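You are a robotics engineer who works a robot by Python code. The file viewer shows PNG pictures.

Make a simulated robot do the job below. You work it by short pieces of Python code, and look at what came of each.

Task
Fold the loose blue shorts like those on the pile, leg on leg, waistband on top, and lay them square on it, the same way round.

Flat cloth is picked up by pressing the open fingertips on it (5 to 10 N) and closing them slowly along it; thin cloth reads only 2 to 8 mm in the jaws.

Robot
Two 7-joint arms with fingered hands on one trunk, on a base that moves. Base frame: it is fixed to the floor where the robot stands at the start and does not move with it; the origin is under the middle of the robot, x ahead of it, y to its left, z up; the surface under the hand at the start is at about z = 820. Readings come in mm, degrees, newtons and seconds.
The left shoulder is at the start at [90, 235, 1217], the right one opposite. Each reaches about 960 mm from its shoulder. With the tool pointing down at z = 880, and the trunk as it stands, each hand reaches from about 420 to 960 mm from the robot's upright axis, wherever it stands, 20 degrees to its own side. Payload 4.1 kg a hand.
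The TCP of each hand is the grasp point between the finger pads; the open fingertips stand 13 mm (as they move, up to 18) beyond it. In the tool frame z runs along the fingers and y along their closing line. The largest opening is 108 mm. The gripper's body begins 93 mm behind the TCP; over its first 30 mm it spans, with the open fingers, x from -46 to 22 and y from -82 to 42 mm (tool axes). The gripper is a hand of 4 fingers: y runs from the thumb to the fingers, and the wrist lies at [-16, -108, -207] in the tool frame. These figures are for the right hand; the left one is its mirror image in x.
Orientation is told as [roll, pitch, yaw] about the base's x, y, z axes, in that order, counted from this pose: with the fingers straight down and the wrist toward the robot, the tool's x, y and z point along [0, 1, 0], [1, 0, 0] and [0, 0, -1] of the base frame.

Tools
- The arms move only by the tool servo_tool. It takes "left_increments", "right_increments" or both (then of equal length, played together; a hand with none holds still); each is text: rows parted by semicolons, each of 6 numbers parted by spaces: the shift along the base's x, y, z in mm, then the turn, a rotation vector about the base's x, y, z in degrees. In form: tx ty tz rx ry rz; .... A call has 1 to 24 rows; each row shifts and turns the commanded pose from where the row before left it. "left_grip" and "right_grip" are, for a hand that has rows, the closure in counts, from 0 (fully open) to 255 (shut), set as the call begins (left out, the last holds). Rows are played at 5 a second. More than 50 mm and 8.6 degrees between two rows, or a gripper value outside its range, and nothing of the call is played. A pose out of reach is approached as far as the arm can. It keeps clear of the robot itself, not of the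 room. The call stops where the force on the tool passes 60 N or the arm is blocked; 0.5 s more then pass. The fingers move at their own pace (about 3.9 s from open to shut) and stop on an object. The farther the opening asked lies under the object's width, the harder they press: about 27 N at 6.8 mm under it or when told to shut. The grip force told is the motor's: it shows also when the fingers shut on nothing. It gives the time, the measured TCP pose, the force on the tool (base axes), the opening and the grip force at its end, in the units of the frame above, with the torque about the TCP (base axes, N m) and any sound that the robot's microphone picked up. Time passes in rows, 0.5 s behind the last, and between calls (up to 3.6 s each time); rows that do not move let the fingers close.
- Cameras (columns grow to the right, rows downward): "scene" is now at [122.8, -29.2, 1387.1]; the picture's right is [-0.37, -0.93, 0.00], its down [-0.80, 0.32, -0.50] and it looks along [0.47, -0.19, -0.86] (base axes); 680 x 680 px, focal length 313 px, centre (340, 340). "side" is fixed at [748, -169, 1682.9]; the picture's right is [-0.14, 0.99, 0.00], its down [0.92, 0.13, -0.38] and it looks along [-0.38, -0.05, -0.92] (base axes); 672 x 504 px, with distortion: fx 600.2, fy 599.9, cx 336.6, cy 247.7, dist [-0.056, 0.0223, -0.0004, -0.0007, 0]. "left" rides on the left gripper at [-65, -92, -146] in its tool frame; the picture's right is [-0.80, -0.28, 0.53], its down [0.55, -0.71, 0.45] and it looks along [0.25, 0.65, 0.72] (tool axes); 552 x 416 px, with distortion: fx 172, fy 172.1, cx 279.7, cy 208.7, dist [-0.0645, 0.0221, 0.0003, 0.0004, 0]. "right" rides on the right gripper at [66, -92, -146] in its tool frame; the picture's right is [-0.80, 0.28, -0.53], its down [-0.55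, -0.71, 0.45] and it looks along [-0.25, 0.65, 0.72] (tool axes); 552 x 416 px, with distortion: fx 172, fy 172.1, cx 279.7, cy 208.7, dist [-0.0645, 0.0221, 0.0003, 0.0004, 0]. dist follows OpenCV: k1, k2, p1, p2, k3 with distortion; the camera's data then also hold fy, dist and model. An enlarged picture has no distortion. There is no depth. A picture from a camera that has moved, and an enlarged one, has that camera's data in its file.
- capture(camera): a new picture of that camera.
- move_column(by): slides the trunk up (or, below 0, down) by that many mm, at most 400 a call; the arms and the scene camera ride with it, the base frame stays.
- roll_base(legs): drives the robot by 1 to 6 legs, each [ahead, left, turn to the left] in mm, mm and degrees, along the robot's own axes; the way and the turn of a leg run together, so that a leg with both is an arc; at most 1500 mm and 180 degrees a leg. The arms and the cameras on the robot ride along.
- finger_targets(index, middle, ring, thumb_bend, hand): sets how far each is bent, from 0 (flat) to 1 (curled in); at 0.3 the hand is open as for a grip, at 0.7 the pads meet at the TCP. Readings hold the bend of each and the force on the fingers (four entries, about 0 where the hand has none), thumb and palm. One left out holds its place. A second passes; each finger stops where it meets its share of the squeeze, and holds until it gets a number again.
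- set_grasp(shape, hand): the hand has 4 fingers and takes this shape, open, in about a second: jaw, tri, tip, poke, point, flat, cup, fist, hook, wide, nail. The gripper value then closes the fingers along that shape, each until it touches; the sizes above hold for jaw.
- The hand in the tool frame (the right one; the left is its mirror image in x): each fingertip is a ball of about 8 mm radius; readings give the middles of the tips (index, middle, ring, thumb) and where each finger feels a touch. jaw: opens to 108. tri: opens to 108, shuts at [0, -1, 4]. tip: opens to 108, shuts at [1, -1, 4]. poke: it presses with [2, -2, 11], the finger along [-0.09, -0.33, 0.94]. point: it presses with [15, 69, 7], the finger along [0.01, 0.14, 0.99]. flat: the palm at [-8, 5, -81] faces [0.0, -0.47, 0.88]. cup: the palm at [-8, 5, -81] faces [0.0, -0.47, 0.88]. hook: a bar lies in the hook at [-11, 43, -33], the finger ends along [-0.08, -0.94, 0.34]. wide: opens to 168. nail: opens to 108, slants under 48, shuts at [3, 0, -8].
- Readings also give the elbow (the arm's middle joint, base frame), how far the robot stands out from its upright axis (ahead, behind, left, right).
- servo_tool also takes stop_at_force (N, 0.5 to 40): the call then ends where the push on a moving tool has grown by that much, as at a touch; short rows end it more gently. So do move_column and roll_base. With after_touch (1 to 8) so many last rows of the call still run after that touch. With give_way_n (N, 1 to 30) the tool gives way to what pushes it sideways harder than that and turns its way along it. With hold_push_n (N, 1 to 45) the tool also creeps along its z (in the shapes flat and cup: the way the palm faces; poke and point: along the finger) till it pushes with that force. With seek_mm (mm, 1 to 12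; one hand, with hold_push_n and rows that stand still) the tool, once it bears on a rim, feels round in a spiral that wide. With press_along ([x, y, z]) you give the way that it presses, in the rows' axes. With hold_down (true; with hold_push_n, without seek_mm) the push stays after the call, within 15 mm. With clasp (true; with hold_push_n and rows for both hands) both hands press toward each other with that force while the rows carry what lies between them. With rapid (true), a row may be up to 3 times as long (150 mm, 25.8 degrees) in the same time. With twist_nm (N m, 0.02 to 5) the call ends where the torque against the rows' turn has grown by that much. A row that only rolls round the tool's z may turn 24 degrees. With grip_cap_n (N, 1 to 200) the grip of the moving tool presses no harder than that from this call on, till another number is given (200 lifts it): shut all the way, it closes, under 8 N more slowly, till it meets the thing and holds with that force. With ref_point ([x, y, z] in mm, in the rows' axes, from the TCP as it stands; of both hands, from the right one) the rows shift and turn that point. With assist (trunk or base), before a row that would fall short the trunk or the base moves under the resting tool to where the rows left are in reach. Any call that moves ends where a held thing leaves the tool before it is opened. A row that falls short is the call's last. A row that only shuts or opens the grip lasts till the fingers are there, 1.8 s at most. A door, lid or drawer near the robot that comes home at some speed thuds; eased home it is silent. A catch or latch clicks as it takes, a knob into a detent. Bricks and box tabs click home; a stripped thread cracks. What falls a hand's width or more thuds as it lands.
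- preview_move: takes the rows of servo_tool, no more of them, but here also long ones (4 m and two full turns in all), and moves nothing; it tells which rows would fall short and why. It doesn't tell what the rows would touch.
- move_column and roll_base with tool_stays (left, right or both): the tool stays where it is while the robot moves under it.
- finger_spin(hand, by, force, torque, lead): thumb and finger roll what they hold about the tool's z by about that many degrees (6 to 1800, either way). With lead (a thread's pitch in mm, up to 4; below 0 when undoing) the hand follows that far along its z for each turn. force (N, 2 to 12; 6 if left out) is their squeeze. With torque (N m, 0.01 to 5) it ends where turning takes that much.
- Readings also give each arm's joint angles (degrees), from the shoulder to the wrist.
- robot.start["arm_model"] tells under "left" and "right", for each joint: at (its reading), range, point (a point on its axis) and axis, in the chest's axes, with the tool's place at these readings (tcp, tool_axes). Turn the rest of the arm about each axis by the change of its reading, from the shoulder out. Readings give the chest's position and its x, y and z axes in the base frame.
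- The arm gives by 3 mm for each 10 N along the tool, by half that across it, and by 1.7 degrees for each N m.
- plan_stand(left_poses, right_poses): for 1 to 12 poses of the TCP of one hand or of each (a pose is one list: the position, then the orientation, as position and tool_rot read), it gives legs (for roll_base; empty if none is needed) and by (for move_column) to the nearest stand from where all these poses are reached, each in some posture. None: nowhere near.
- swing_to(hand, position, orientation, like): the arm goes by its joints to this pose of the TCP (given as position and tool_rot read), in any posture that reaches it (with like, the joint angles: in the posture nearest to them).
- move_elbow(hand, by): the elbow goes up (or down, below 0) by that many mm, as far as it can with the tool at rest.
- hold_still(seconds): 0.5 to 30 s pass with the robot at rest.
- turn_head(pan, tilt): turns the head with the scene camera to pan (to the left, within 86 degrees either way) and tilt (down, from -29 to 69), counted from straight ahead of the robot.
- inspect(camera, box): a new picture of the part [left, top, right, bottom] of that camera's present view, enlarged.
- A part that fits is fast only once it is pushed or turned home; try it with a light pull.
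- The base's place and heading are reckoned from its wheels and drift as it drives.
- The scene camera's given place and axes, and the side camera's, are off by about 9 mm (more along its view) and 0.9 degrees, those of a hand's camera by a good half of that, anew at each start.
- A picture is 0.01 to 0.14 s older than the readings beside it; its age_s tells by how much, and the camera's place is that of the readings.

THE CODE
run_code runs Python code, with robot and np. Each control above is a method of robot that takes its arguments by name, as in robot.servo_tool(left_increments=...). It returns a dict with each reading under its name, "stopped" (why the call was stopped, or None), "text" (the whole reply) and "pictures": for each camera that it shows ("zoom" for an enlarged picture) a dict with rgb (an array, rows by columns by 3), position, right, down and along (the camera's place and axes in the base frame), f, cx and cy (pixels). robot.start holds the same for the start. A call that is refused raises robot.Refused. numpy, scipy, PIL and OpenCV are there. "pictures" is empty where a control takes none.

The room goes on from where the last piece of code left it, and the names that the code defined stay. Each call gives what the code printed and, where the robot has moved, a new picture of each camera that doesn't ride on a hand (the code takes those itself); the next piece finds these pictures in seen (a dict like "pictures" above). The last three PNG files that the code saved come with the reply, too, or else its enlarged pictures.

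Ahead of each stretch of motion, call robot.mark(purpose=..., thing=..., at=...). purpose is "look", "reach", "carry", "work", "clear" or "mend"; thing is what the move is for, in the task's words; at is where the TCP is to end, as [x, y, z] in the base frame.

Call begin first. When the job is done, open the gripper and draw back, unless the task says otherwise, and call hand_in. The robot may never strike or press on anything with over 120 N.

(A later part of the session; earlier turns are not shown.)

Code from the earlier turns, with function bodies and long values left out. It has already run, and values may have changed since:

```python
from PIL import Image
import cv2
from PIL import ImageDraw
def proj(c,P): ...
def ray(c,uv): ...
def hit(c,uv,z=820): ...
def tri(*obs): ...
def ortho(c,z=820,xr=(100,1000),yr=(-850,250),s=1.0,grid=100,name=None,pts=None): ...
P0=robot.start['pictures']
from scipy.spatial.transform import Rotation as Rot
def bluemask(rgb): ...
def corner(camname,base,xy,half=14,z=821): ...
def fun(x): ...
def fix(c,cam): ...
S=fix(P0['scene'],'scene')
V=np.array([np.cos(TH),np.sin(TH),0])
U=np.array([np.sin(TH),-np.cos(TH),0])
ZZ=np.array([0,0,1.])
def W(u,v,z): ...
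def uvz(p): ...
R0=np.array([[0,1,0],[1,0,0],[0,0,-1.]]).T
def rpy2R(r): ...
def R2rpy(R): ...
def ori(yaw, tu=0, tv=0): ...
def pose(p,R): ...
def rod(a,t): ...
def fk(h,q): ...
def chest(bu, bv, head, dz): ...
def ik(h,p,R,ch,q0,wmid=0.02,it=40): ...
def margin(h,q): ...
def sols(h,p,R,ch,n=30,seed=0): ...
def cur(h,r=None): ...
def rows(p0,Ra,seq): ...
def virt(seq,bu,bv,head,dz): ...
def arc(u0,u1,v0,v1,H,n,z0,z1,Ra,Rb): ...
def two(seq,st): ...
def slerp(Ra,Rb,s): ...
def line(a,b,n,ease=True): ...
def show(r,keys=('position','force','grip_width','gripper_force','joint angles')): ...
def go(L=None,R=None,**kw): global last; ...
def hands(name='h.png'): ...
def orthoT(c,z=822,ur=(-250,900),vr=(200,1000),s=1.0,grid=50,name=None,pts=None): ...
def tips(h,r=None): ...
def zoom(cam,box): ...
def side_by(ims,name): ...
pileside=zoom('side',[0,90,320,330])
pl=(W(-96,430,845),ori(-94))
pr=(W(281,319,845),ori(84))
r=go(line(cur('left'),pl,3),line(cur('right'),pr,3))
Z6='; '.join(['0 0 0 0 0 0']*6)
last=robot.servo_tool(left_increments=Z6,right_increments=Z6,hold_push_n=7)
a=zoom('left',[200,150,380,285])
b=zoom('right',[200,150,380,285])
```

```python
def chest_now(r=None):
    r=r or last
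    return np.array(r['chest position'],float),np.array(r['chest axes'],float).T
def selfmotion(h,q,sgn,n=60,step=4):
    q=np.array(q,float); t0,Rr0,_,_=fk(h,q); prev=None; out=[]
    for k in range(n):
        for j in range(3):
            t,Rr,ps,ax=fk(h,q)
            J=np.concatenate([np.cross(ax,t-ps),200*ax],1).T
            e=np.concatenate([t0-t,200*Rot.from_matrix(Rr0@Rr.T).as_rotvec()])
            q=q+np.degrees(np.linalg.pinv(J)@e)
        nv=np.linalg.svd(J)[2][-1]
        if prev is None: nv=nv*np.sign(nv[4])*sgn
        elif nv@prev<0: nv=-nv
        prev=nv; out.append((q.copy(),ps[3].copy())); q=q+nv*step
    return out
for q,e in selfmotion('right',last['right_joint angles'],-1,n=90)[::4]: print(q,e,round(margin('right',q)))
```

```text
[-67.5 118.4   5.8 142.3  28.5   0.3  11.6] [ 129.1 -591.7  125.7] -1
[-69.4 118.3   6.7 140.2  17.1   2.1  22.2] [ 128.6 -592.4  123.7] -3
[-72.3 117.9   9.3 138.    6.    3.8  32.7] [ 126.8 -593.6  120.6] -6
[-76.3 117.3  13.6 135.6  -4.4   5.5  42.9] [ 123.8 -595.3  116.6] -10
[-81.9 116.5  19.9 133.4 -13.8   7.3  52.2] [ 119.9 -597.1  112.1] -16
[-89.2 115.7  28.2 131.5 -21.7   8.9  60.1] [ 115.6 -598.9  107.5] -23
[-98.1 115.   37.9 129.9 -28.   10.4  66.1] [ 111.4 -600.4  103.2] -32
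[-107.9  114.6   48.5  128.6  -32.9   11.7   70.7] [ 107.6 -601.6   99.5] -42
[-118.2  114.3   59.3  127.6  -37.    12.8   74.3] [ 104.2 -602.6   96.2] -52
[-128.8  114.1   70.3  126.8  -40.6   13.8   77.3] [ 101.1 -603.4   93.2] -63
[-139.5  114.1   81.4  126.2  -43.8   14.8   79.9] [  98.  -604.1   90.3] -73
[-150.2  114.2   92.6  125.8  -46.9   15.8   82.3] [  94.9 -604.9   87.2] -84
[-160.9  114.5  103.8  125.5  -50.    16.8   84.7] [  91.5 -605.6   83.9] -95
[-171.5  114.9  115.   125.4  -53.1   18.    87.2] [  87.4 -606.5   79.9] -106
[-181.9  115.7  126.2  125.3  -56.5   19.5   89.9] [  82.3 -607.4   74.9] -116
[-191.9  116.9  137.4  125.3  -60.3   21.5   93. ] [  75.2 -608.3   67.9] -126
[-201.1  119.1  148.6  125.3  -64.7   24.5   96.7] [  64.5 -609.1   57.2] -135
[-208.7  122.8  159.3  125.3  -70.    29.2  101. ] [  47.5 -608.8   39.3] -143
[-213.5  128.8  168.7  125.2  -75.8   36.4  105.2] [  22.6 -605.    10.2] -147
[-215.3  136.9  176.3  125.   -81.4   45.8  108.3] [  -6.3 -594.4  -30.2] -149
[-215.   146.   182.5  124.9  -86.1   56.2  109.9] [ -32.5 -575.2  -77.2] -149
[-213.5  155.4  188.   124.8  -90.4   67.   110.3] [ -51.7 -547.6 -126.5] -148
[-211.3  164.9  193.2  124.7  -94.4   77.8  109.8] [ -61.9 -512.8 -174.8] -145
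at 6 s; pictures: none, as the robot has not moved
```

```python
ch=chest_now()
pr=(W(281,319,895),ori(84))
ss=sols('right',*pr,ch,n=60)
for q,ps in ss: print(q,round(margin('right',q)),ps[3])
q,e,ps=ik('right',*pr,ch,[-25,70,0,130,-85,62,120]); print('pick',q,e,ps[3]); qlike=q.copy()
q0,e,_=ik('right',*pr,ch,last['right_joint angles'],wmid=0); print(q0,e)
for s in np.linspace(0,1,7):
    t,Rr,ps,_=fk('right',q0+(q-q0)*s); print(uvz(ch[0]+ch[1]@t),Rr[:,2].round(2).tolist())
for p,R in [(W(281,319,835),ori(84))]+arc(265,265,318,880,275,12,835,850,ori(84),ori(90))[:6]:
    q,e,ps=ik('right',p,R,ch,q,it=20); print(uvz(p),q,round(e),ps[3])
ch2=chest(80,150,8,0)
for p,R in arc(265,265,318,880,275,12,835,850,ori(84),ori(90))[5:]:
    q,e,ps=ik('right',p,R,ch2,q,it=20); print(uvz(p),q,round(e),ps[3])
```

```text
[-29.8  73.8   9.8 129.7 -80.3  61.3 120.9] 14 [ -19.9 -602.8  -86.6]
[-35.3  88.4   4.6 129.9 -72.   44.6 115.2] 14 [   9.  -618.2    0.6]
[-24.   58.1  16.2 129.9 -86.8  79.6 123.5] 14 [ -30.  -563.7 -180.4]
[  92.9    8.2  134.9  131.3  -84.1 -104.4  159.5] 11 [ 470.  -195.6    9.8]
[  50.1  111.5 -101.7  135.5  -49.3   20.5   89.2] 9 [  79.9 -604.2  116.2]
[-11.4 113.1 -40.6 135.6 -38.2  17.5  81.4] 8 [  88.4 -599.3  128.1]
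[ 27.7 111.6 -78.9 135.7 -46.3  19.8  87.6] 8 [  81.7 -603.5  118.6]
[ -44.7  139.3    0.6  134.7 -147.4  -16.  -145.7] 8 [ 215.9 -508.9  220.7]
[164.2 107.7 140.5 131.1 -45.5  18.2  83. ] 6 [  88.4 -599.3  127.3]
pick [-30.7  76.5   8.8 129.7 -79.   58.2 120.2] 3.9257043582659006e-13 [ -15.9 -607.1  -70.6]
[-30.5 120.1 -27.9 140.7  -6.6  10.   49.4] 1.8319635510724785e-13
[281. 319. 895.] [0.0, -0.0, -1.0]
[240.3 315.7 916. ] [0.02, 0.15, -0.99]
[219.6 307.2 931.6] [0.02, 0.24, -0.97]
[216.1 299.6 936.4] [0.02, 0.26, -0.97]
[226.7 298.1 929.7] [0.01, 0.21, -0.98]
[248.7 305.1 914.4] [0.01, 0.12, -0.99]
[281. 319. 895.] [0.0, -0.0, -1.0]
[281. 319. 835.] [-27.4  73.8  -2.5 125.1 -83.8  53.6 115.7] 0 [ -13.  -601.8  -95.9]
[265.  327.6 907.4] [-26.2  81.8   4.3 130.9 -77.4  54.1 123.5] 0 [  13.4 -615.7  -46.4]
[265.  355.6 975. ] [-23.5  88.8  11.5 129.8 -66.9  56.9 124.9] 0 [  39.9 -621.    -1.3]
[ 265.   400.3 1033.2] [-13.7  97.7   7.9 124.  -55.3  57.8 122.3] 0 [  77.1 -618.1   52.1]
[ 265.   458.5 1078.2] [ 25.4 101.  -26.4 115.8 -48.5  61.8 119.9] 0 [ 124.1 -610.4   79.7]
[ 265.   526.3 1106.9] [ 43.4  89.3 -33.6 102.1 -54.4  74.7 124. ] 0 [ 191.9 -602.5   37.6]
[ 265.   599.  1117.5] [ 56.4  80.8 -42.5  86.8 -56.9  81.3 120.3] 0 [ 254.3 -578.9   28.1]
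[ 265.   599.  1117.5] [ 53.3  92.8 -41.7 120.7 -55.1  64.  139.6] 0 [ 189.8 -599.3   70.1]
[ 265.   671.7 1109.4] [ 59.8  84.8 -48.7 107.6 -57.   68.3 134.3] 0 [ 239.8 -583.9   50.8]
[ 265.   739.5 1083.2] [ 63.4  77.7 -55.   94.7 -57.9  70.  126.8] 0 [ 281.9 -563.7   33.6]
[ 265.   797.7 1040.7] [ 64.7  70.8 -60.   82.2 -58.1  70.1 118.3] 0 [ 317.5 -540.4   12.2]
[265.  842.4 985. ] [ 64.1  64.  -63.8  70.5 -57.6  69.4 109.8] 0 [ 345.8 -515.4  -15.5]
[265.  870.4 919.9] [ 61.9  57.6 -66.2  60.  -56.8  68.  101.5] 0 [ 365.  -490.4  -49.2]
[265. 880. 850.] [ 58.4  51.9 -67.7  51.8 -55.9  65.9  94. ] 0 [ 373.4 -468.6  -86.6]
at 6 s; pictures: none, as the robot has not moved
```

```python
robot.mark(purpose='mend',thing='right arm posture over the hem corner of the shorts',at=[float(a) for a in W(281,319,895)])
go(R=line(cur('right'),(W(281,319,895),ori(84)),3))
qlike,e,_=ik('right',W(281,319,890),ori(84),chest_now(),[-25,62,12,130,-85,75,122],wmid=0); print(qlike,e)
last=robot.swing_to(hand='right',position=[float(a) for a in W(281,319,890)],orientation=[float(a) for a in R2rpy(ori(84))],like=[float(a) for a in qlike]); show(last); print(last['text'])
```

```text
stopped None clock 7.1
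left uvz [-95.5 429.9 843.6] rot [-0.2, 0.2, -102.3] F [0.0, -0.4, 2.2] w 55.4 gf 0.1 q [50.9, 47.9, -67.3, 128.1, 75.8, -57.3, -19.2] ff [0.0, 0.0, 0.0, 0.0, 0.0, 0.1]
right uvz [280.8 319.2 895.2] rot [-0.3, 0.2, 76.3] F [2.1, 2.0, 0.0] w 54.9 gf 0.0 q [-29.2, 121.7, -30.3, 143.8, 4.3, 7.6, 37.6] ff [0.1, 0.0, 0.0, 0.0, 0.0, 0.0]
[-25.7  62.1  13.7 129.4 -85.7  74.3 122.5] 3.592610982439862e-13
stopped None clock 10.1
left uvz [-95.8 430.  842.9] rot [-0.2, 0.2, -102.3] F [-0.3, -0.7, 1.8] w 55.4 gf 0.0 q [50.9, 47.9, -67.3, 128.1, 75.9, -57.3, -19.3] ff [0.1, 0.0, 0.0, 0.1, 0.0, 0.0]
right uvz [281.3 318.6 890.5] rot [0.2, 0.0, 75.9] F [3.4, 1.7, 0.9] w 55.1 gf 0.1 q [-26.6, 62.9, 14.1, 130.1, -85.2, 73.4, 122.8] ff [0.1, 0.0, 0.0, 0.0, 0.1, 0.1]
clock: 10.1
left_position: [439.1, 35.0, 842.9]
left_tool_rot: [-0.2, 0.2, -102.3]
left_force: [-0.3, -0.7, 1.8]
left_ft_torque: [0.42, -0.18, -0.1]
left_grip_width: 55.4
left_gripper_force: 0.0
left_shape: jaw
left_bend: [0.5, 0.49, 0.5, 0.48]
left_finger forces: [0.1, 0.0, 0.0, 0.1, 0.0, 0.0]
left_fingertips: [[-9.7, 34.9, 5.2], [9.4, 35.2, 4.1], [26.7, 36.1, 0.2], [3.0, -36.3, 3.1]]
left_joint angles: [50.9, 47.9, -67.3, 128.1, 75.9, -57.3, -19.3]
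left_elbow: [361.0, 461.0, 1064.0]
right_position: [276.3, -322.9, 890.5]
right_tool_rot: [0.2, 0.0, 75.9]
right_force: [3.4, 1.7, 0.9]
right_ft_torque: [-0.64, 0.47, 0.03]
right_grip_width: 55.1
right_gripper_force: 0.1
right_shape: jaw
right_bend: [0.5, 0.49, 0.49, 0.49]
right_finger forces: [0.1, 0.0, 0.0, 0.0, 0.1, 0.1]
right_fingertips: [[8.5, 35.0, 3.9], [-9.8, 36.0, 4.2], [-26.2, 36.0, 0.0], [-3.4, -35.3, 3.0]]
right_joint angles: [-26.6, 62.9, 14.1, 130.1, -85.2, 73.4, 122.8]
right_elbow: [-30.0, -579.0, 1052.0]
trunk travel left (down, up): [-711.0, 229.0]
robot x, y, heading: [-0.3, 1.7, 0.1]
stands out: [520.0, 290.0, 530.0, 660.0]
chest position: [2.9, -1.2, 1203.9]
chest axes: [[1.0, 0.0, -0.0024], [0.0, 1.0, 0.001], [0.0024, -0.001, 1.0]]
head pan, tilt: [-21.9, 59.6]
at 10 s; pictures: scene, side
```

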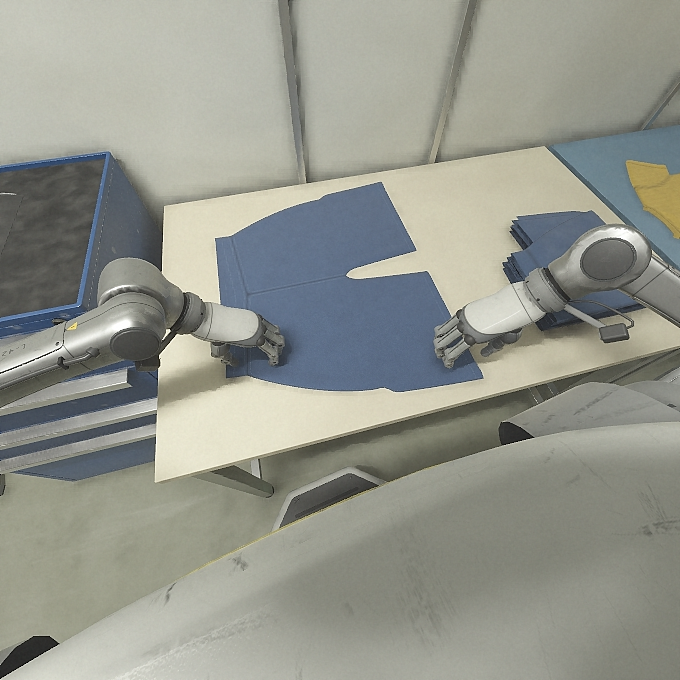

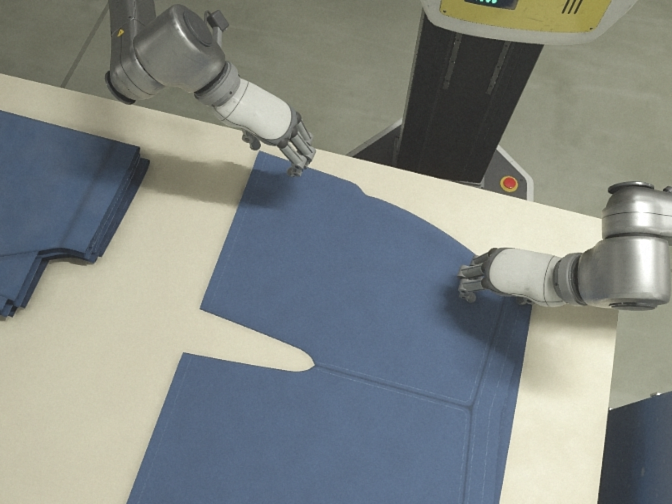

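```python
robot.mark(purpose='reach',thing='near leg of the loose blue shorts, waist and hem corners',at=[float(a) for a in W(281,319,835)])
go(R=line(cur('right'),(W(281,319,843),ori(84)),3))
Z8='; '.join(['0 0 0 0 0 0']*8)
last=robot.servo_tool(left_increments=Z8,right_increments=Z8,hold_push_n=8); show(last); print(last['text'])
a=zoom('left',[200,160,380,295]); b=zoom('right',[200,160,380,295])
side_by([Image.fromarray(a['rgb']),Image.fromarray(b['rgb'])],'z1.png')
```

```text
stopped None clock 11.0
left uvz [-95.8 430.  842.9] rot [-0.2, 0.2, -102.2] F [-0.2, -0.5, 2.2] w 55.4 gf 0.0 q [50.9, 47.9, -67.3, 128.1, 75.9, -57.3, -19.3] ff [0.0, 0.0, 0.0, 0.1, 0.0, 0.0]
right uvz [280.3 319.1 841.6] rot [-0.1, 0.1, 75.9] F [2.5, 2.3, 1.3] w 55.1 gf 0.0 q [-26.7, 59.4, 8.2, 126.4, -90.4, 70.9, 117.8] ff [0.0, 0.0, 0.1, 0.0, 0.0, 0.0]
stopped None clock 13.0
left uvz [-95.7 429.4 834.7] rot [-0.2, 0.1, -102.3] F [-0.6, -2.1, 5.0] w 55.4 gf 0.1 q [50.2, 47.6, -67.8, 127.4, 75.2, -56.8, -20.0] ff [0.1, 0.0, 0.0, 0.0, 0.0, 0.1]
right uvz [279.9 319.4 834.2] rot [-0.3, -0.1, 75.9] F [1.3, 1.5, 8.2] w 55.1 gf 0.0 q [-26.8, 58.7, 7.4, 125.6, -91.0, 70.4, 116.7] ff [0.0, 0.1, 0.0, 0.1, 0.0, 0.0]
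clock: 13.0
left_position: [438.5, 35.0, 834.7]
left_tool_rot: [-0.2, 0.1, -102.3]
left_force: [-0.6, -2.1, 5.0]
left_mean force: [-0.61, -1.3, 2.51]
left_ft_torque: [0.59, -0.12, -0.08]
left_grip_width: 55.4
left_gripper_force: 0.1
left_shape: jaw
left_bend: [0.5, 0.5, 0.5, 0.49]
left_finger forces: [0.1, 0.0, 0.0, 0.0, 0.0, 0.1]
left_fingertips: [[-8.7, 35.1, 4.3], [9.4, 35.2, 4.1], [26.7, 36.1, 0.2], [3.0, -36.3, 3.1]]
left_joint angles: [50.2, 47.6, -67.8, 127.4, 75.2, -56.8, -20.0]
left_elbow: [359.0, 461.0, 1059.0]
right_position: [277.3, -321.6, 834.2]
right_tool_rot: [-0.3, -0.1, 75.9]
right_force: [1.3, 1.5, 8.2]
right_mean force: [2.23, 1.47, 3.8]
right_ft_torque: [-0.55, 0.42, -0.03]
right_grip_width: 55.1
right_gripper_force: 0.0
right_shape: jaw
right_bend: [0.5, 0.5, 0.49, 0.5]
right_finger forces: [0.0, 0.1, 0.0, 0.1, 0.0, 0.0]
right_fingertips: [[8.5, 35.0, 3.9], [-10.6, 34.4, 4.1], [-26.2, 36.0, 0.0], [-3.6, -36.6, 3.2]]
right_joint angles: [-26.8, 58.7, 7.4, 125.6, -91.0, 70.4, 116.7]
right_elbow: [-40.0, -563.0, 1027.0]
left joints allow a turn about the tool's z of: [240.0, -110.0]
right joints allow a turn about the tool's z of: [60.0, -200.0]
trunk travel left (down, up): [-711.0, 229.0]
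robot x, y, heading: [-0.3, 1.7, 0.1]
stands out: [520.0, 290.0, 530.0, 640.0]
chest position: [2.2, -0.8, 1204.0]
chest axes: [[1.0, 0.0, -0.0017], [0.0, 1.0, 0.0006], [0.0017, -0.0006, 1.0]]
head pan, tilt: [-21.9, 59.6]
at 13 s; pictures: scene, side, z1.png
```

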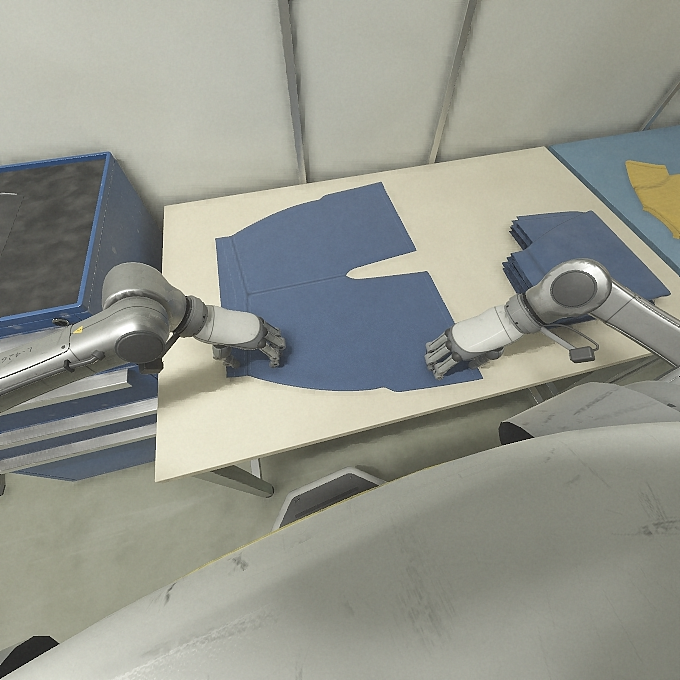

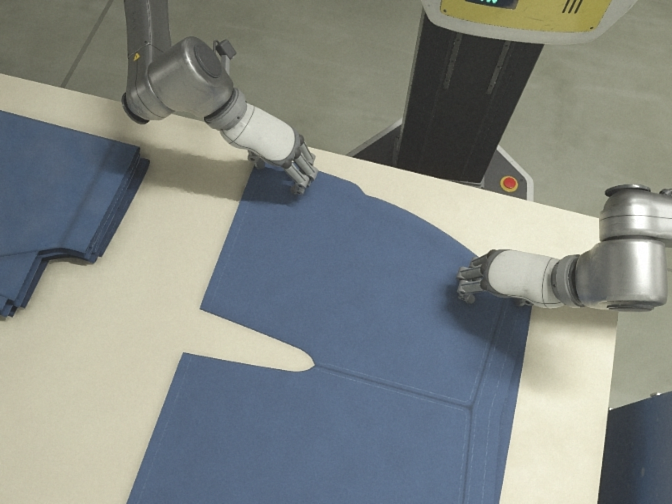

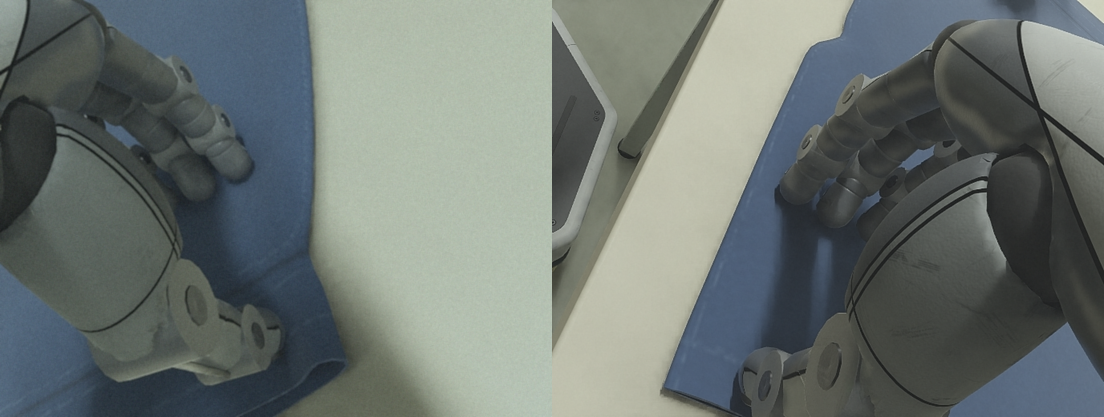

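```python
def raw(ds): return '; '.join(' '.join('%.2f'%a for a in list(d)+[0]*(6-len(d))) for d in ds)
def ydir(h): return (cur(h)[1].as_matrix()@R0)[:,1]*np.array([1,1,0])
last=robot.servo_tool(left_increments=raw([[0,0,0]]*3),hold_push_n=9); show(last)
dl=[ydir('left')*2.5]*9+[np.zeros(3)]*4; dr=[ydir('right')*2.5]*9+[np.zeros(3)]*4
last=robot.servo_tool(left_increments=raw(dl),right_increments=raw(dr),left_grip=255,right_grip=255,hold_push_n=8); show(last); print(last['text'])
a=zoom('left',[200,160,380,295]); b=zoom('right',[200,160,380,295])
side_by([Image.fromarray(a['rgb']),Image.fromarray(b['rgb'])],'z1.png')
```

```text
stopped None clock 14.1
left uvz [-95.5 429.5 834.5] rot [-0.1, -0.1, -102.3] F [-0.5, -1.5, 7.8] w 55.6 gf 0.0 q [50.1, 47.6, -67.8, 127.3, 75.2, -56.6, -20.2] ff [0.1, 0.0, 0.0, 0.1, 0.1, 0.1]
right uvz [279.8 319.6 834.5] rot [-0.3, -0.3, 75.9] F [2.3, 0.6, 7.4] w 54.1 gf 0.0 q [-26.8, 58.6, 7.4, 125.5, -90.8, 70.3, 116.6] ff [0.1, 0.0, 0.0, 0.0, 0.0, 0.1]
stopped None clock 17.2
left uvz [-73.2 428.7 836.2] rot [-0.1, -0.1, -102.3] F [-0.6, -1.8, 7.4] w 0.0 gf 26.9 q [50.8, 44.6, -68.4, 126.9, 72.9, -57.5, -17.2] ff [0.0, 0.0, 0.1, 0.0, 0.0, 0.1]
right uvz [257.7 321.6 834.9] rot [-0.3, -0.1, 75.9] F [2.7, 3.7, 8.0] w 1.6 gf 27.5 q [-23.3, 58.2, 4.2, 127.6, -93.8, 70.3, 121.5] ff [0.0, 0.0, 0.1, 0.1, 0.1, 0.0]
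clock: 17.2
left_position: [434.7, 12.8, 836.2]
left_tool_rot: [-0.1, -0.1, -102.3]
left_force: [-0.6, -1.8, 7.4]
left_mean force: [-0.73, -1.64, 8.18]
left_ft_torque: [0.26, -0.02, 0.05]
left_grip_width: 0.0
left_gripper_force: 26.9
left_shape: jaw
left_bend: [0.7, 0.71, 0.71, 0.68]
left_finger forces: [0.0, 0.0, 0.1, 0.0, 0.0, 0.1]
left_fingertips: [[-10.0, 3.0, 5.0], [8.1, 3.8, 3.8], [27.0, 1.0, 1.0], [-0.8, -11.0, 3.0]]
left_joint angles: [50.8, 44.6, -68.4, 126.9, 72.9, -57.5, -17.2]
left_elbow: [368.0, 444.0, 1051.0]
right_position: [282.6, -299.9, 834.9]
right_tool_rot: [-0.3, -0.1, 75.9]
right_force: [2.7, 3.7, 8.0]
right_mean force: [3.43, 2.58, 7.16]
right_ft_torque: [-0.86, 0.36, 0.08]
right_grip_width: 1.6
right_gripper_force: 27.5
right_shape: jaw
right_bend: [0.7, 0.69, 0.71, 0.69]
right_finger forces: [0.0, 0.0, 0.1, 0.1, 0.1, 0.0]
right_fingertips: [[11.3, 9.1, 2.5], [-10.9, 7.7, 5.1], [-27.1, 3.4, 0.4], [0.1, -9.2, 3.3]]
right_joint angles: [-23.3, 58.2, 4.2, 127.6, -93.8, 70.3, 121.5]
right_elbow: [-24.0, -562.0, 1016.0]
left joints allow a turn about the tool's z of: [240.0, -120.0]
right joints allow a turn about the tool's z of: [50.0, -200.0]
trunk travel left (down, up): [-711.0, 229.0]
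robot x, y, heading: [-0.3, 1.7, 0.1]
stands out: [520.0, 290.0, 510.0, 640.0]
chest position: [1.9, -1.0, 1204.0]
chest axes: [[1.0, 0.0, -0.0015], [0.0, 1.0, 0.0008], [0.0015, -0.0008, 1.0]]
head pan, tilt: [-21.9, 59.6]
at 17 s; pictures: scene, side, z1.png
```

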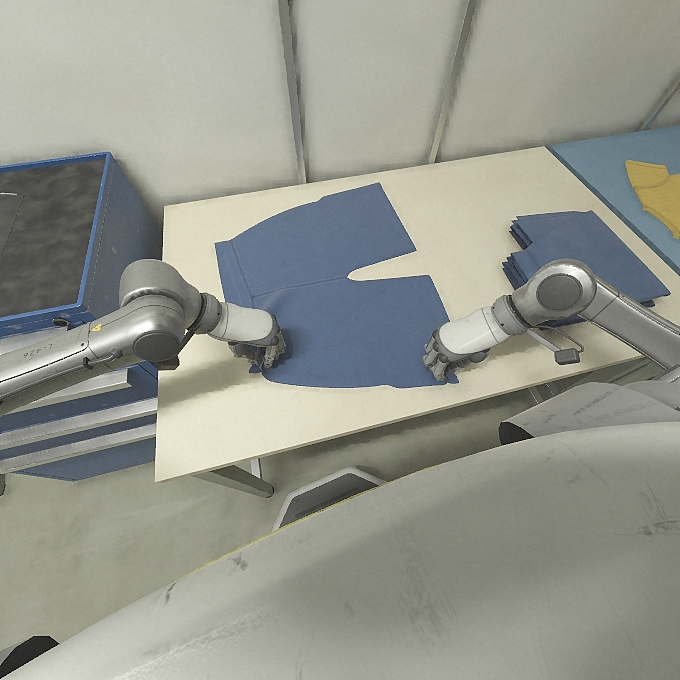

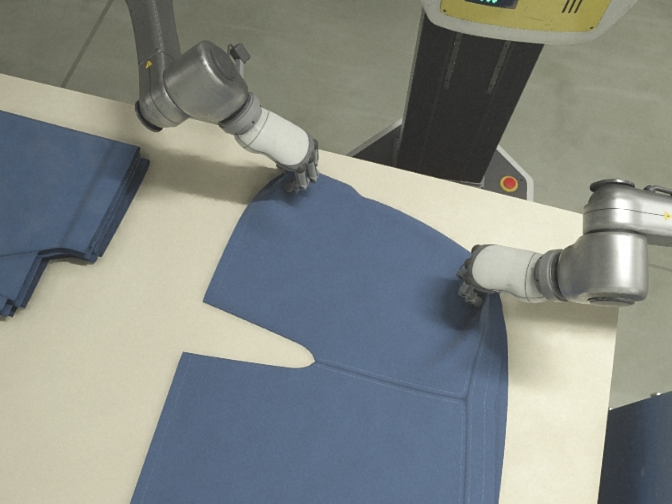

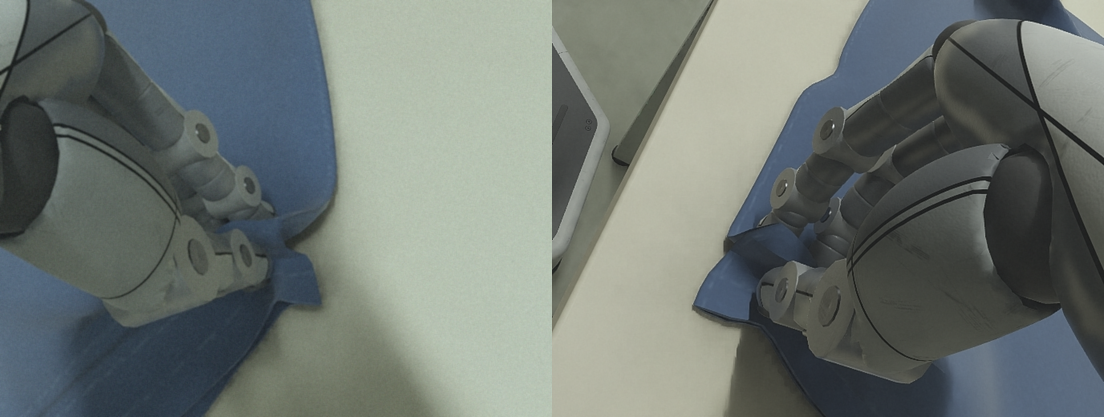

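```python
robot.mark(purpose='work',thing='fold the near leg of the shorts onto the far leg',at=[float(a) for a in W(262,880,850)])
def arcpt(u,vc,r,ang,z0=836,k=1.0):
    a=np.radians(ang); rr=r*(1-k*0.10*abs(np.sin(2*a)))
    return W(u,vc-rr*np.cos(a),z0+rr*np.sin(a))
angs=[2,5,9,14,20,26,32]
L=[(arcpt(-74,607,178,a),ori(-94)) for a in angs]; Rr=[(arcpt(258,610,288,a),ori(84+a/30)) for a in angs]
go(L,Rr)
a=zoom('left',[160,130,420,326]); b=zoom('right',[160,130,420,326])
side_by([Image.fromarray(a['rgb']),Image.fromarray(b['rgb'])],'z1.png')
c=zoom('scene',[170,140,510,480]); Image.fromarray(c['rgb']).save('z2.png')
```

```text
stopped None clock 19.1
left uvz [-74.4 469.3 919.1] rot [-0.2, -0.1, -101.9] F [-1.7, -3.6, 0.9] w 0.0 gf 26.9 q [59.7, 45.9, -61.9, 125.3, 85.4, -61.5, -17.0] ff [0.1, 0.0, 0.0, 0.1, 0.0, 0.0]
right uvz [258.9 388.4 972.6] rot [0.3, 0.0, 77.1] F [2.2, 4.0, -0.1] w 0.0 gf 26.8 q [-4.7, 70.3, 8.8, 126.0, -77.4, 78.5, 134.2] ff [0.0, 0.0, 0.0, 0.1, 0.1, 0.0]
at 20 s; pictures: scene, side, z1.png, z2.png
```

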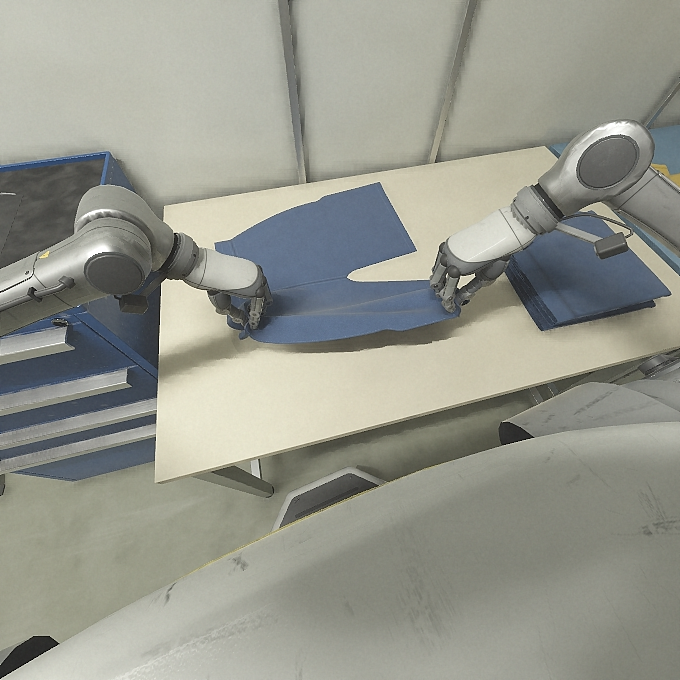

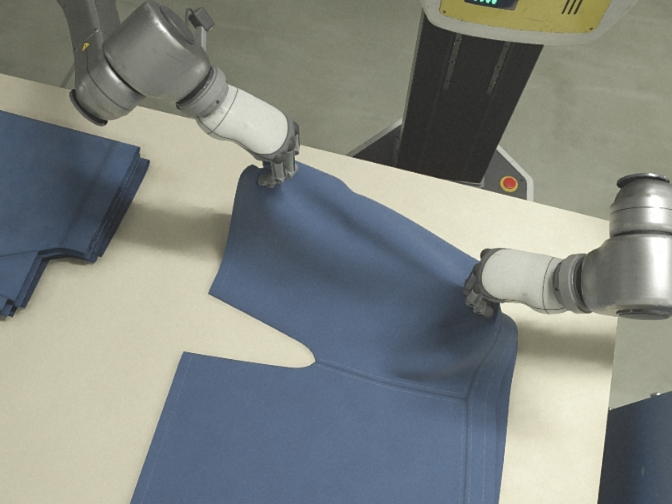

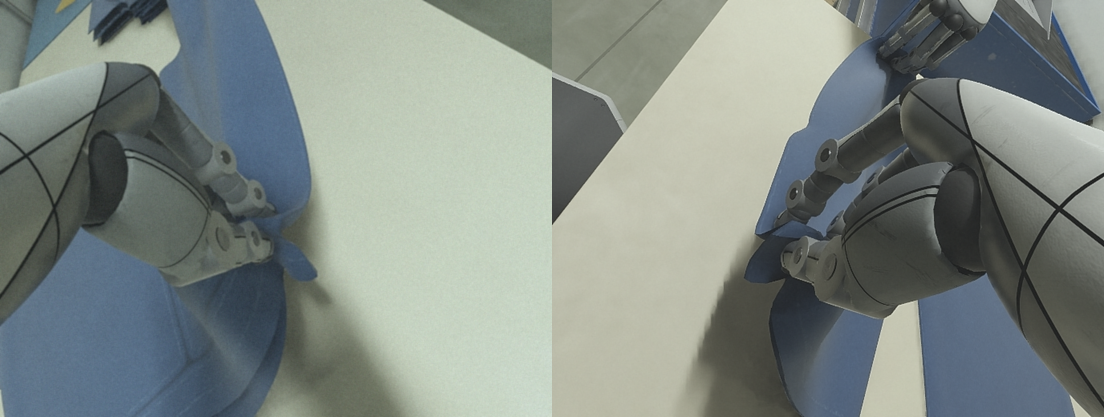

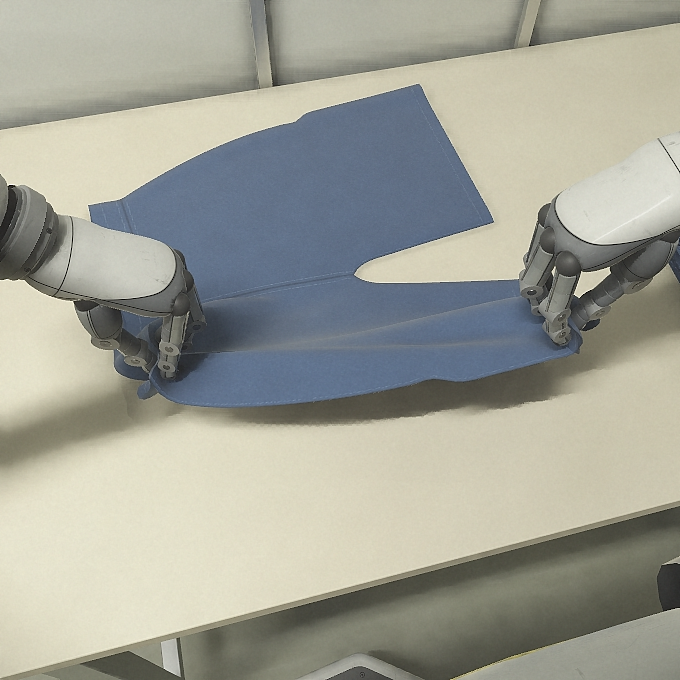

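```python
cs=fix(c,'scene')
for n,uv in [('WF',(89,205)),('HFo',(418,84)),('HFi',(493,222)),('crotch',(355,272))]: print(n,uvz(hit(cs,uv,823)))
sd=fix(seen['side'],'side')
for n,uv in [('HFi',(183,352)),('crotch',(315,360)),('waist centre seam',(468,397))]: print(n,uvz(hit(sd,uv,823)))
print('table far corners',uvz(hit(S,(164,206))),uvz(hit(S,(545,146))))
Lc=fix(P0['left'],'left');Rc=fix(P0['right'],'right')
# vertical poles: intersect bearings
def bear(c,uv): d=ray(c,uv); return c['position'][:2],d[:2]/np.linalg.norm(d[:2])
def inter(a,b):
    t=np.linalg.solve(np.array([a[1],-b[1]]).T,b[0]-a[0]); p=a[0]+a[1]*t[0]; return uvz([p[0],p[1],0])
print('pole1',inter(bear(S,(299,160)),bear(Rc,(788-552,100))),inter(bear(Lc,(357,100)),bear(Rc,(788-552,100))))
print('pole2',inter(bear(S,(438,140)),bear(Rc,(945-552,133))))
```

```text
WF [-155.3  795.3  823. ]
HFo [322.5 931.2 823. ]
HFi [327.9 643.1 823. ]
crotch [141.7 606.5 823. ]
HFi [329.9 645.1 823. ]
crotch [141.4 604.4 823. ]
waist centre seam [-82.4 597.7 823. ]
table far corners [-284.4  977.8  820. ] [902.7 985.7 820. ]
pole1 [ 105.1 1002.3    0. ] [107.5 997.1   0. ]
pole2 [ 528.3 1014.3    0. ]
at 20 s; pictures: none, as the robot has not moved
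```

```python
angs=[38,46,54,62,70,78,85,91,95]
L=[(arcpt(-75,600,180,a),ori(-94+(a-32)/16,tu=-(a-32)*25/63)) for a in angs]; Rr=[(arcpt(256,609,286,a),ori(85+(a-32)/16,tu=-(a-32)*22/63)) for a in angs]
r=robot.preview_move(left_increments=rows(*cur('left'),L),right_increments=rows(*cur('right'),Rr)); print(r['text'])
if 'every row' in r['text']:
    go(L,Rr)
    a,b=hands()
    c=zoom('scene',[170,100,540,470]); Image.fromarray(c['rgb']).save('z2.png')
```

```text
every row is in reach
left fingertips at the last pose, as now bent (base frame): [[609.0, -12.0, 1013.0], [629.0, -16.0, 1002.0], [644.0, -15.0, 1001.0], [619.0, 0.0, 1010.0]]
right fingertips at the last pose, as now bent (base frame): [[580.0, -331.0, 1116.0], [603.0, -338.0, 1104.0], [616.0, -346.0, 1105.0], [587.0, -347.0, 1115.0]]
stopped None clock 23.1
left uvz [ -74.8  615.8 1012. ] rot [-24.5, 0.0, -98.1] F [0.2, -2.1, 2.3] w 0.0 gf 27.2 q [77.6, 28.8, -54.3, 71.0, 117.8, -87.9, -32.6] ff [0.0, 0.1, 0.0, 0.1, 0.0, 0.1]
right uvz [ 255.6  633.4 1115. ] rot [21.9, 0.2, 81.2] F [1.3, 3.1, -0.4] w 0.0 gf 27.1 q [63.5, 63.2, -41.2, 61.0, -59.9, 106.4, 124.9] ff [0.0, 0.1, 0.0, 0.1, 0.1, 0.1]
at 23 s; pictures: scene, side, h.png, z2.png
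```

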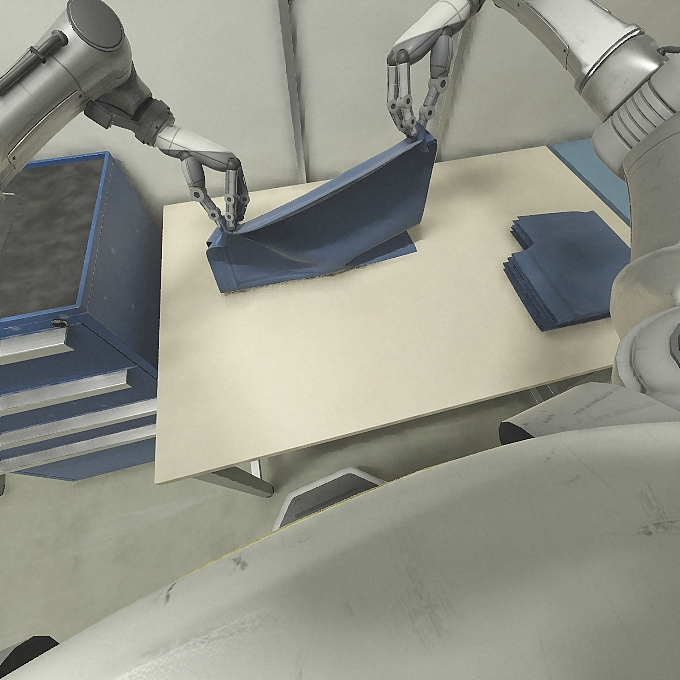

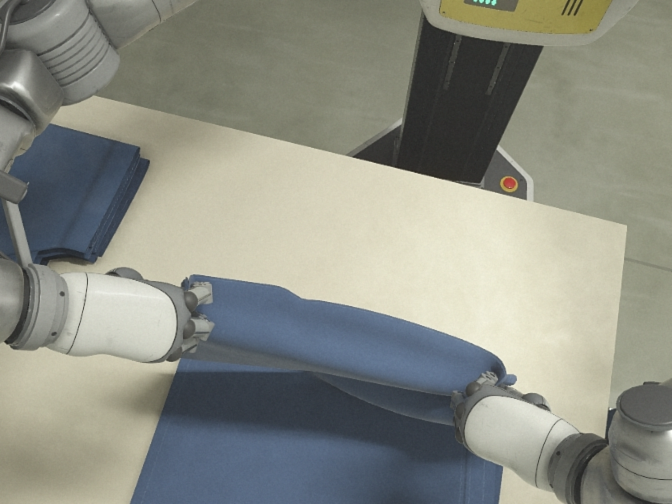

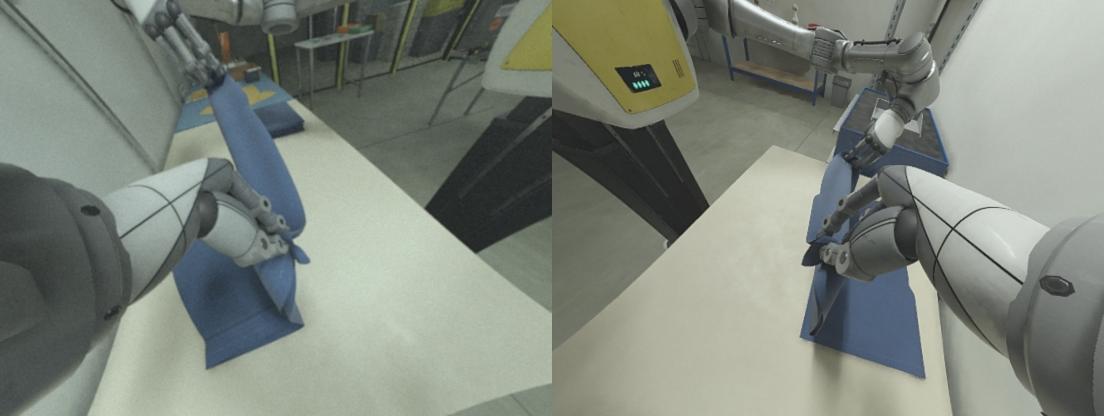

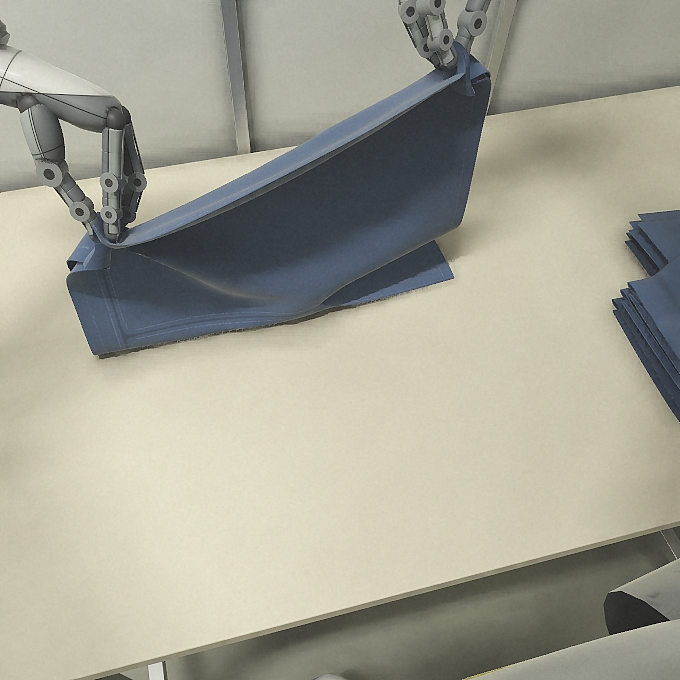

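```python
last=robot.roll_base(legs=[[147,-108,0]],tool_stays='both'); show(last); print(last['text'])
```

```text
stopped None clock 28.4
left uvz [ -73.7  617.4 1012.3] rot [-24.5, 0.0, -98.3] F [0.8, -1.7, 1.1] w 0.0 gf 27.1 q [65.1, 54.1, -51.4, 113.5, 122.3, -77.9, -20.4] ff [0.1, 0.0, 0.0, 0.1, 0.0, 0.0]
right uvz [ 256.8  633.8 1115. ] rot [21.9, 0.2, 81.1] F [3.1, 3.4, 0.7] w 0.0 gf 27.1 q [51.1, 71.5, -33.8, 103.2, -54.7, 87.8, 150.1] ff [0.0, 0.0, 0.1, 0.0, 0.0, 0.0]
clock: 28.4
left_position: [621.7, -12.9, 1012.3]
left_tool_rot: [-24.5, 0.0, -98.3]
left_force: [0.8, -1.7, 1.1]
left_ft_torque: [0.27, 0.03, -0.12]
left_grip_width: 0.0
left_gripper_force: 27.1
left_shape: jaw
left_bend: [0.7, 0.71, 0.72, 0.68]
left_finger forces: [0.1, 0.0, 0.0, 0.1, 0.0, 0.0]
left_fingertips: [[-9.4, 2.8, 3.7], [12.6, 2.5, 5.6], [27.5, 0.4, 0.3], [-0.8, -11.0, 3.0]]
left_joint angles: [65.1, 54.1, -51.4, 113.5, 122.3, -77.9, -20.4]
left_elbow: [538.0, 362.0, 1166.0]
right_position: [591.9, -342.5, 1115.0]
right_tool_rot: [21.9, 0.2, 81.1]
right_force: [3.1, 3.4, 0.7]
right_ft_torque: [-0.84, 0.38, 0.17]
right_grip_width: 0.0
right_gripper_force: 27.1
right_shape: jaw
right_bend: [0.69, 0.7, 0.72, 0.71]
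right_finger forces: [0.0, 0.0, 0.1, 0.0, 0.0, 0.0]
right_fingertips: [[11.9, 7.7, 3.9], [-15.1, 4.7, 6.0], [-27.8, -0.5, -0.2], [2.1, -6.3, 2.6]]
right_joint angles: [51.1, 71.5, -33.8, 103.2, -54.7, 87.8, 150.1]
right_elbow: [435.0, -671.0, 1178.0]
trunk travel left (down, up): [-711.0, 229.0]
robot x, y, heading: [148.7, -103.8, -0.0]
stands out: [650.0, 290.0, 540.0, 640.0]
chest position: [152.6, -109.1, 1203.9]
chest axes: [[1.0, -0.0025, -0.0042], [0.0025, 1.0, 0.0006], [0.0042, -0.0006, 1.0]]
head pan, tilt: [-21.9, 59.6]
at 28 s; pictures: scene, side
```

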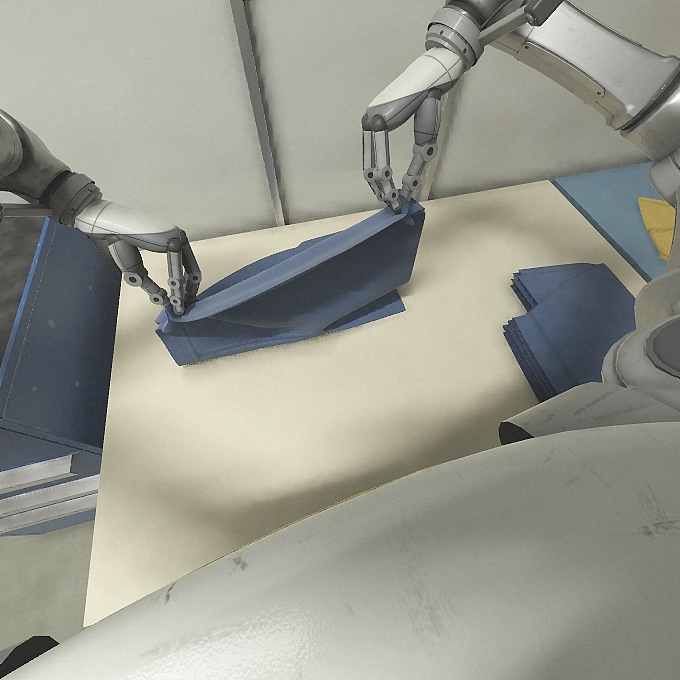

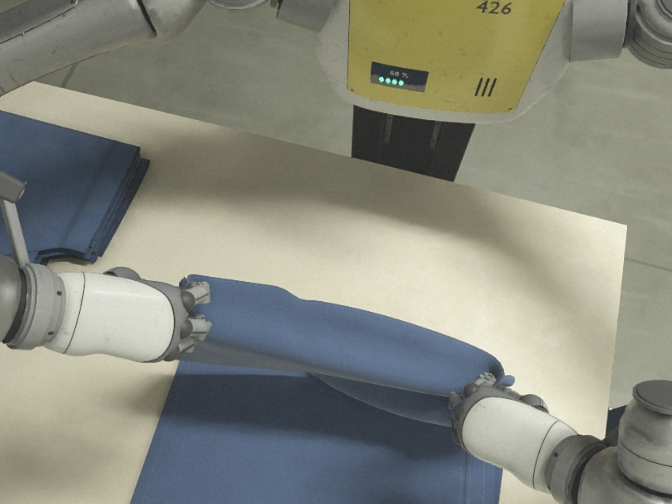

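```python
a=zoom('right',[200,220,400,371]); c=zoom('scene',[130,170,450,490])
def seq(tab):
    return [(W(*t[:3]),ori(t[3],tu=t[4])) for t in tab]
L=seq([(-75,630,1003,-90,-27),(-75,646,989,-90,-29),(-76,662,973,-90,-31),(-76,678,957,-90,-33),(-76,693,940,-90,-35),(-76,707,924,-90,-37),(-76,718,911,-90,-38),(-76,725,903,-90,-39)])
Rr=seq([(256,650,1100,89,-22),(255,676,1074,89,-21),(255,704,1047,90,-20),(254,732,1020,90,-19),(254,760,992,90,-18),(253,788,964,90,-17),(253,810,942,90,-16),(253,822,930,90,-15)])
r=robot.preview_move(left_increments=rows(*cur('left'),L),right_increments=rows(*cur('right'),Rr)); print(r['text'])
if 'every row' in r['text']:
    go(L,Rr)
    a=zoom('left',[100,130,420,371]); b=zoom('right',[140,130,460,371])
    side_by([Image.fromarray(a['rgb']),Image.fromarray(b['rgb'])],'z1.png')
    c=zoom('scene',[130,130,450,450]); Image.fromarray(c['rgb']).save('z2.png')
```

```text
every row is in reach
left fingertips at the last pose, as now bent (base frame): [[718.0, -26.0, 906.0], [735.0, -29.0, 891.0], [749.0, -29.0, 886.0], [727.0, -14.0, 901.0]]
right fingertips at the last pose, as now bent (base frame): [[767.0, -355.0, 930.0], [791.0, -363.0, 921.0], [805.0, -370.0, 923.0], [775.0, -370.0, 929.0]]
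stopped None clock 30.5
left uvz [-75.4 724.7 902.4] rot [-39.2, 0.0, -97.7] F [0.8, -2.5, 1.2] w 0.0 gf 27.0 q [65.8, 32.4, -56.1, 67.6, 121.7, -94.6, -37.8] ff [0.0, 0.1, 0.0, 0.0, 0.0, 0.0]
right uvz [252.2 821.8 930. ] rot [15.0, -0.1, 81.9] F [2.4, 4.4, 0.9] w 0.0 gf 27.1 q [54.0, 51.8, -45.9, 62.3, -69.4, 86.2, 116.6] ff [0.0, 0.0, 0.0, 0.0, 0.1, 0.0]
at 31 s; pictures: scene, side, z1.png, z2.png
```

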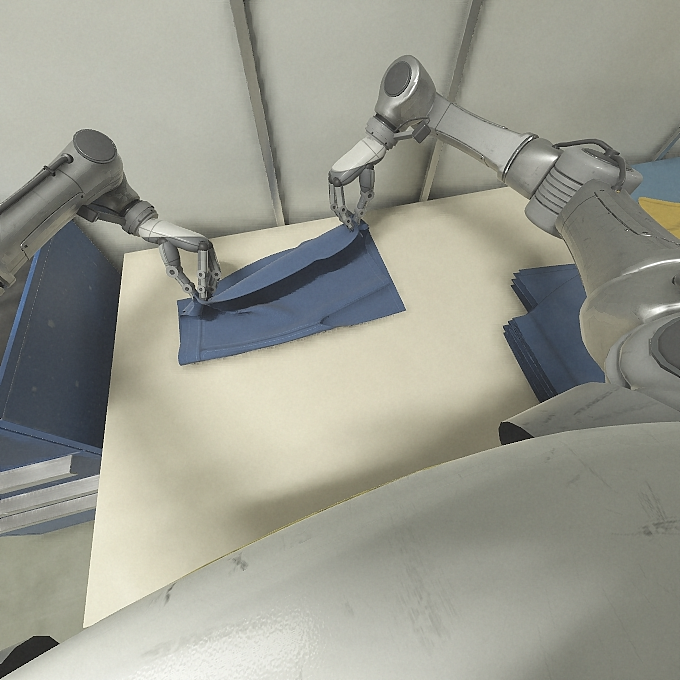

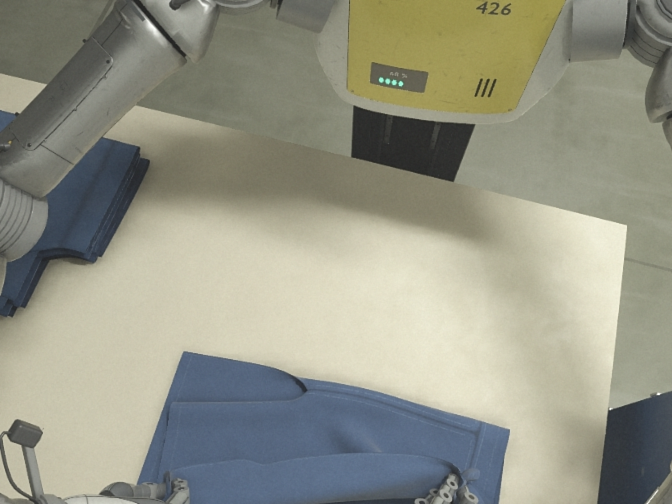

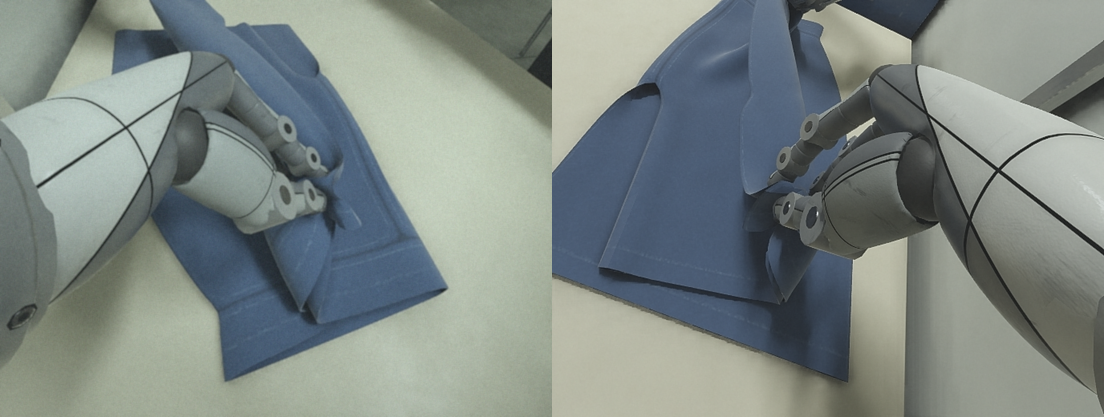

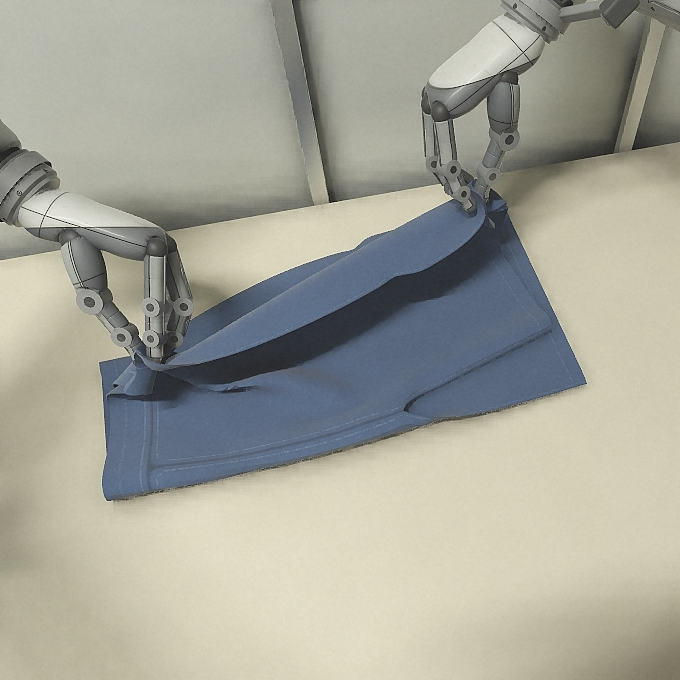

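```python
sd=fix(zoom('side',[120,200,530,504]),'side')
orthoT(sd,z=827,ur=(-200,380),vr=(560,860),s=2,name='o1.png')
orthoT(fix(c,'scene'),z=827,ur=(-200,380),vr=(560,960),s=2,name='o2.png')
```

```text
at 31 s; pictures: o1.png, o2.png
```

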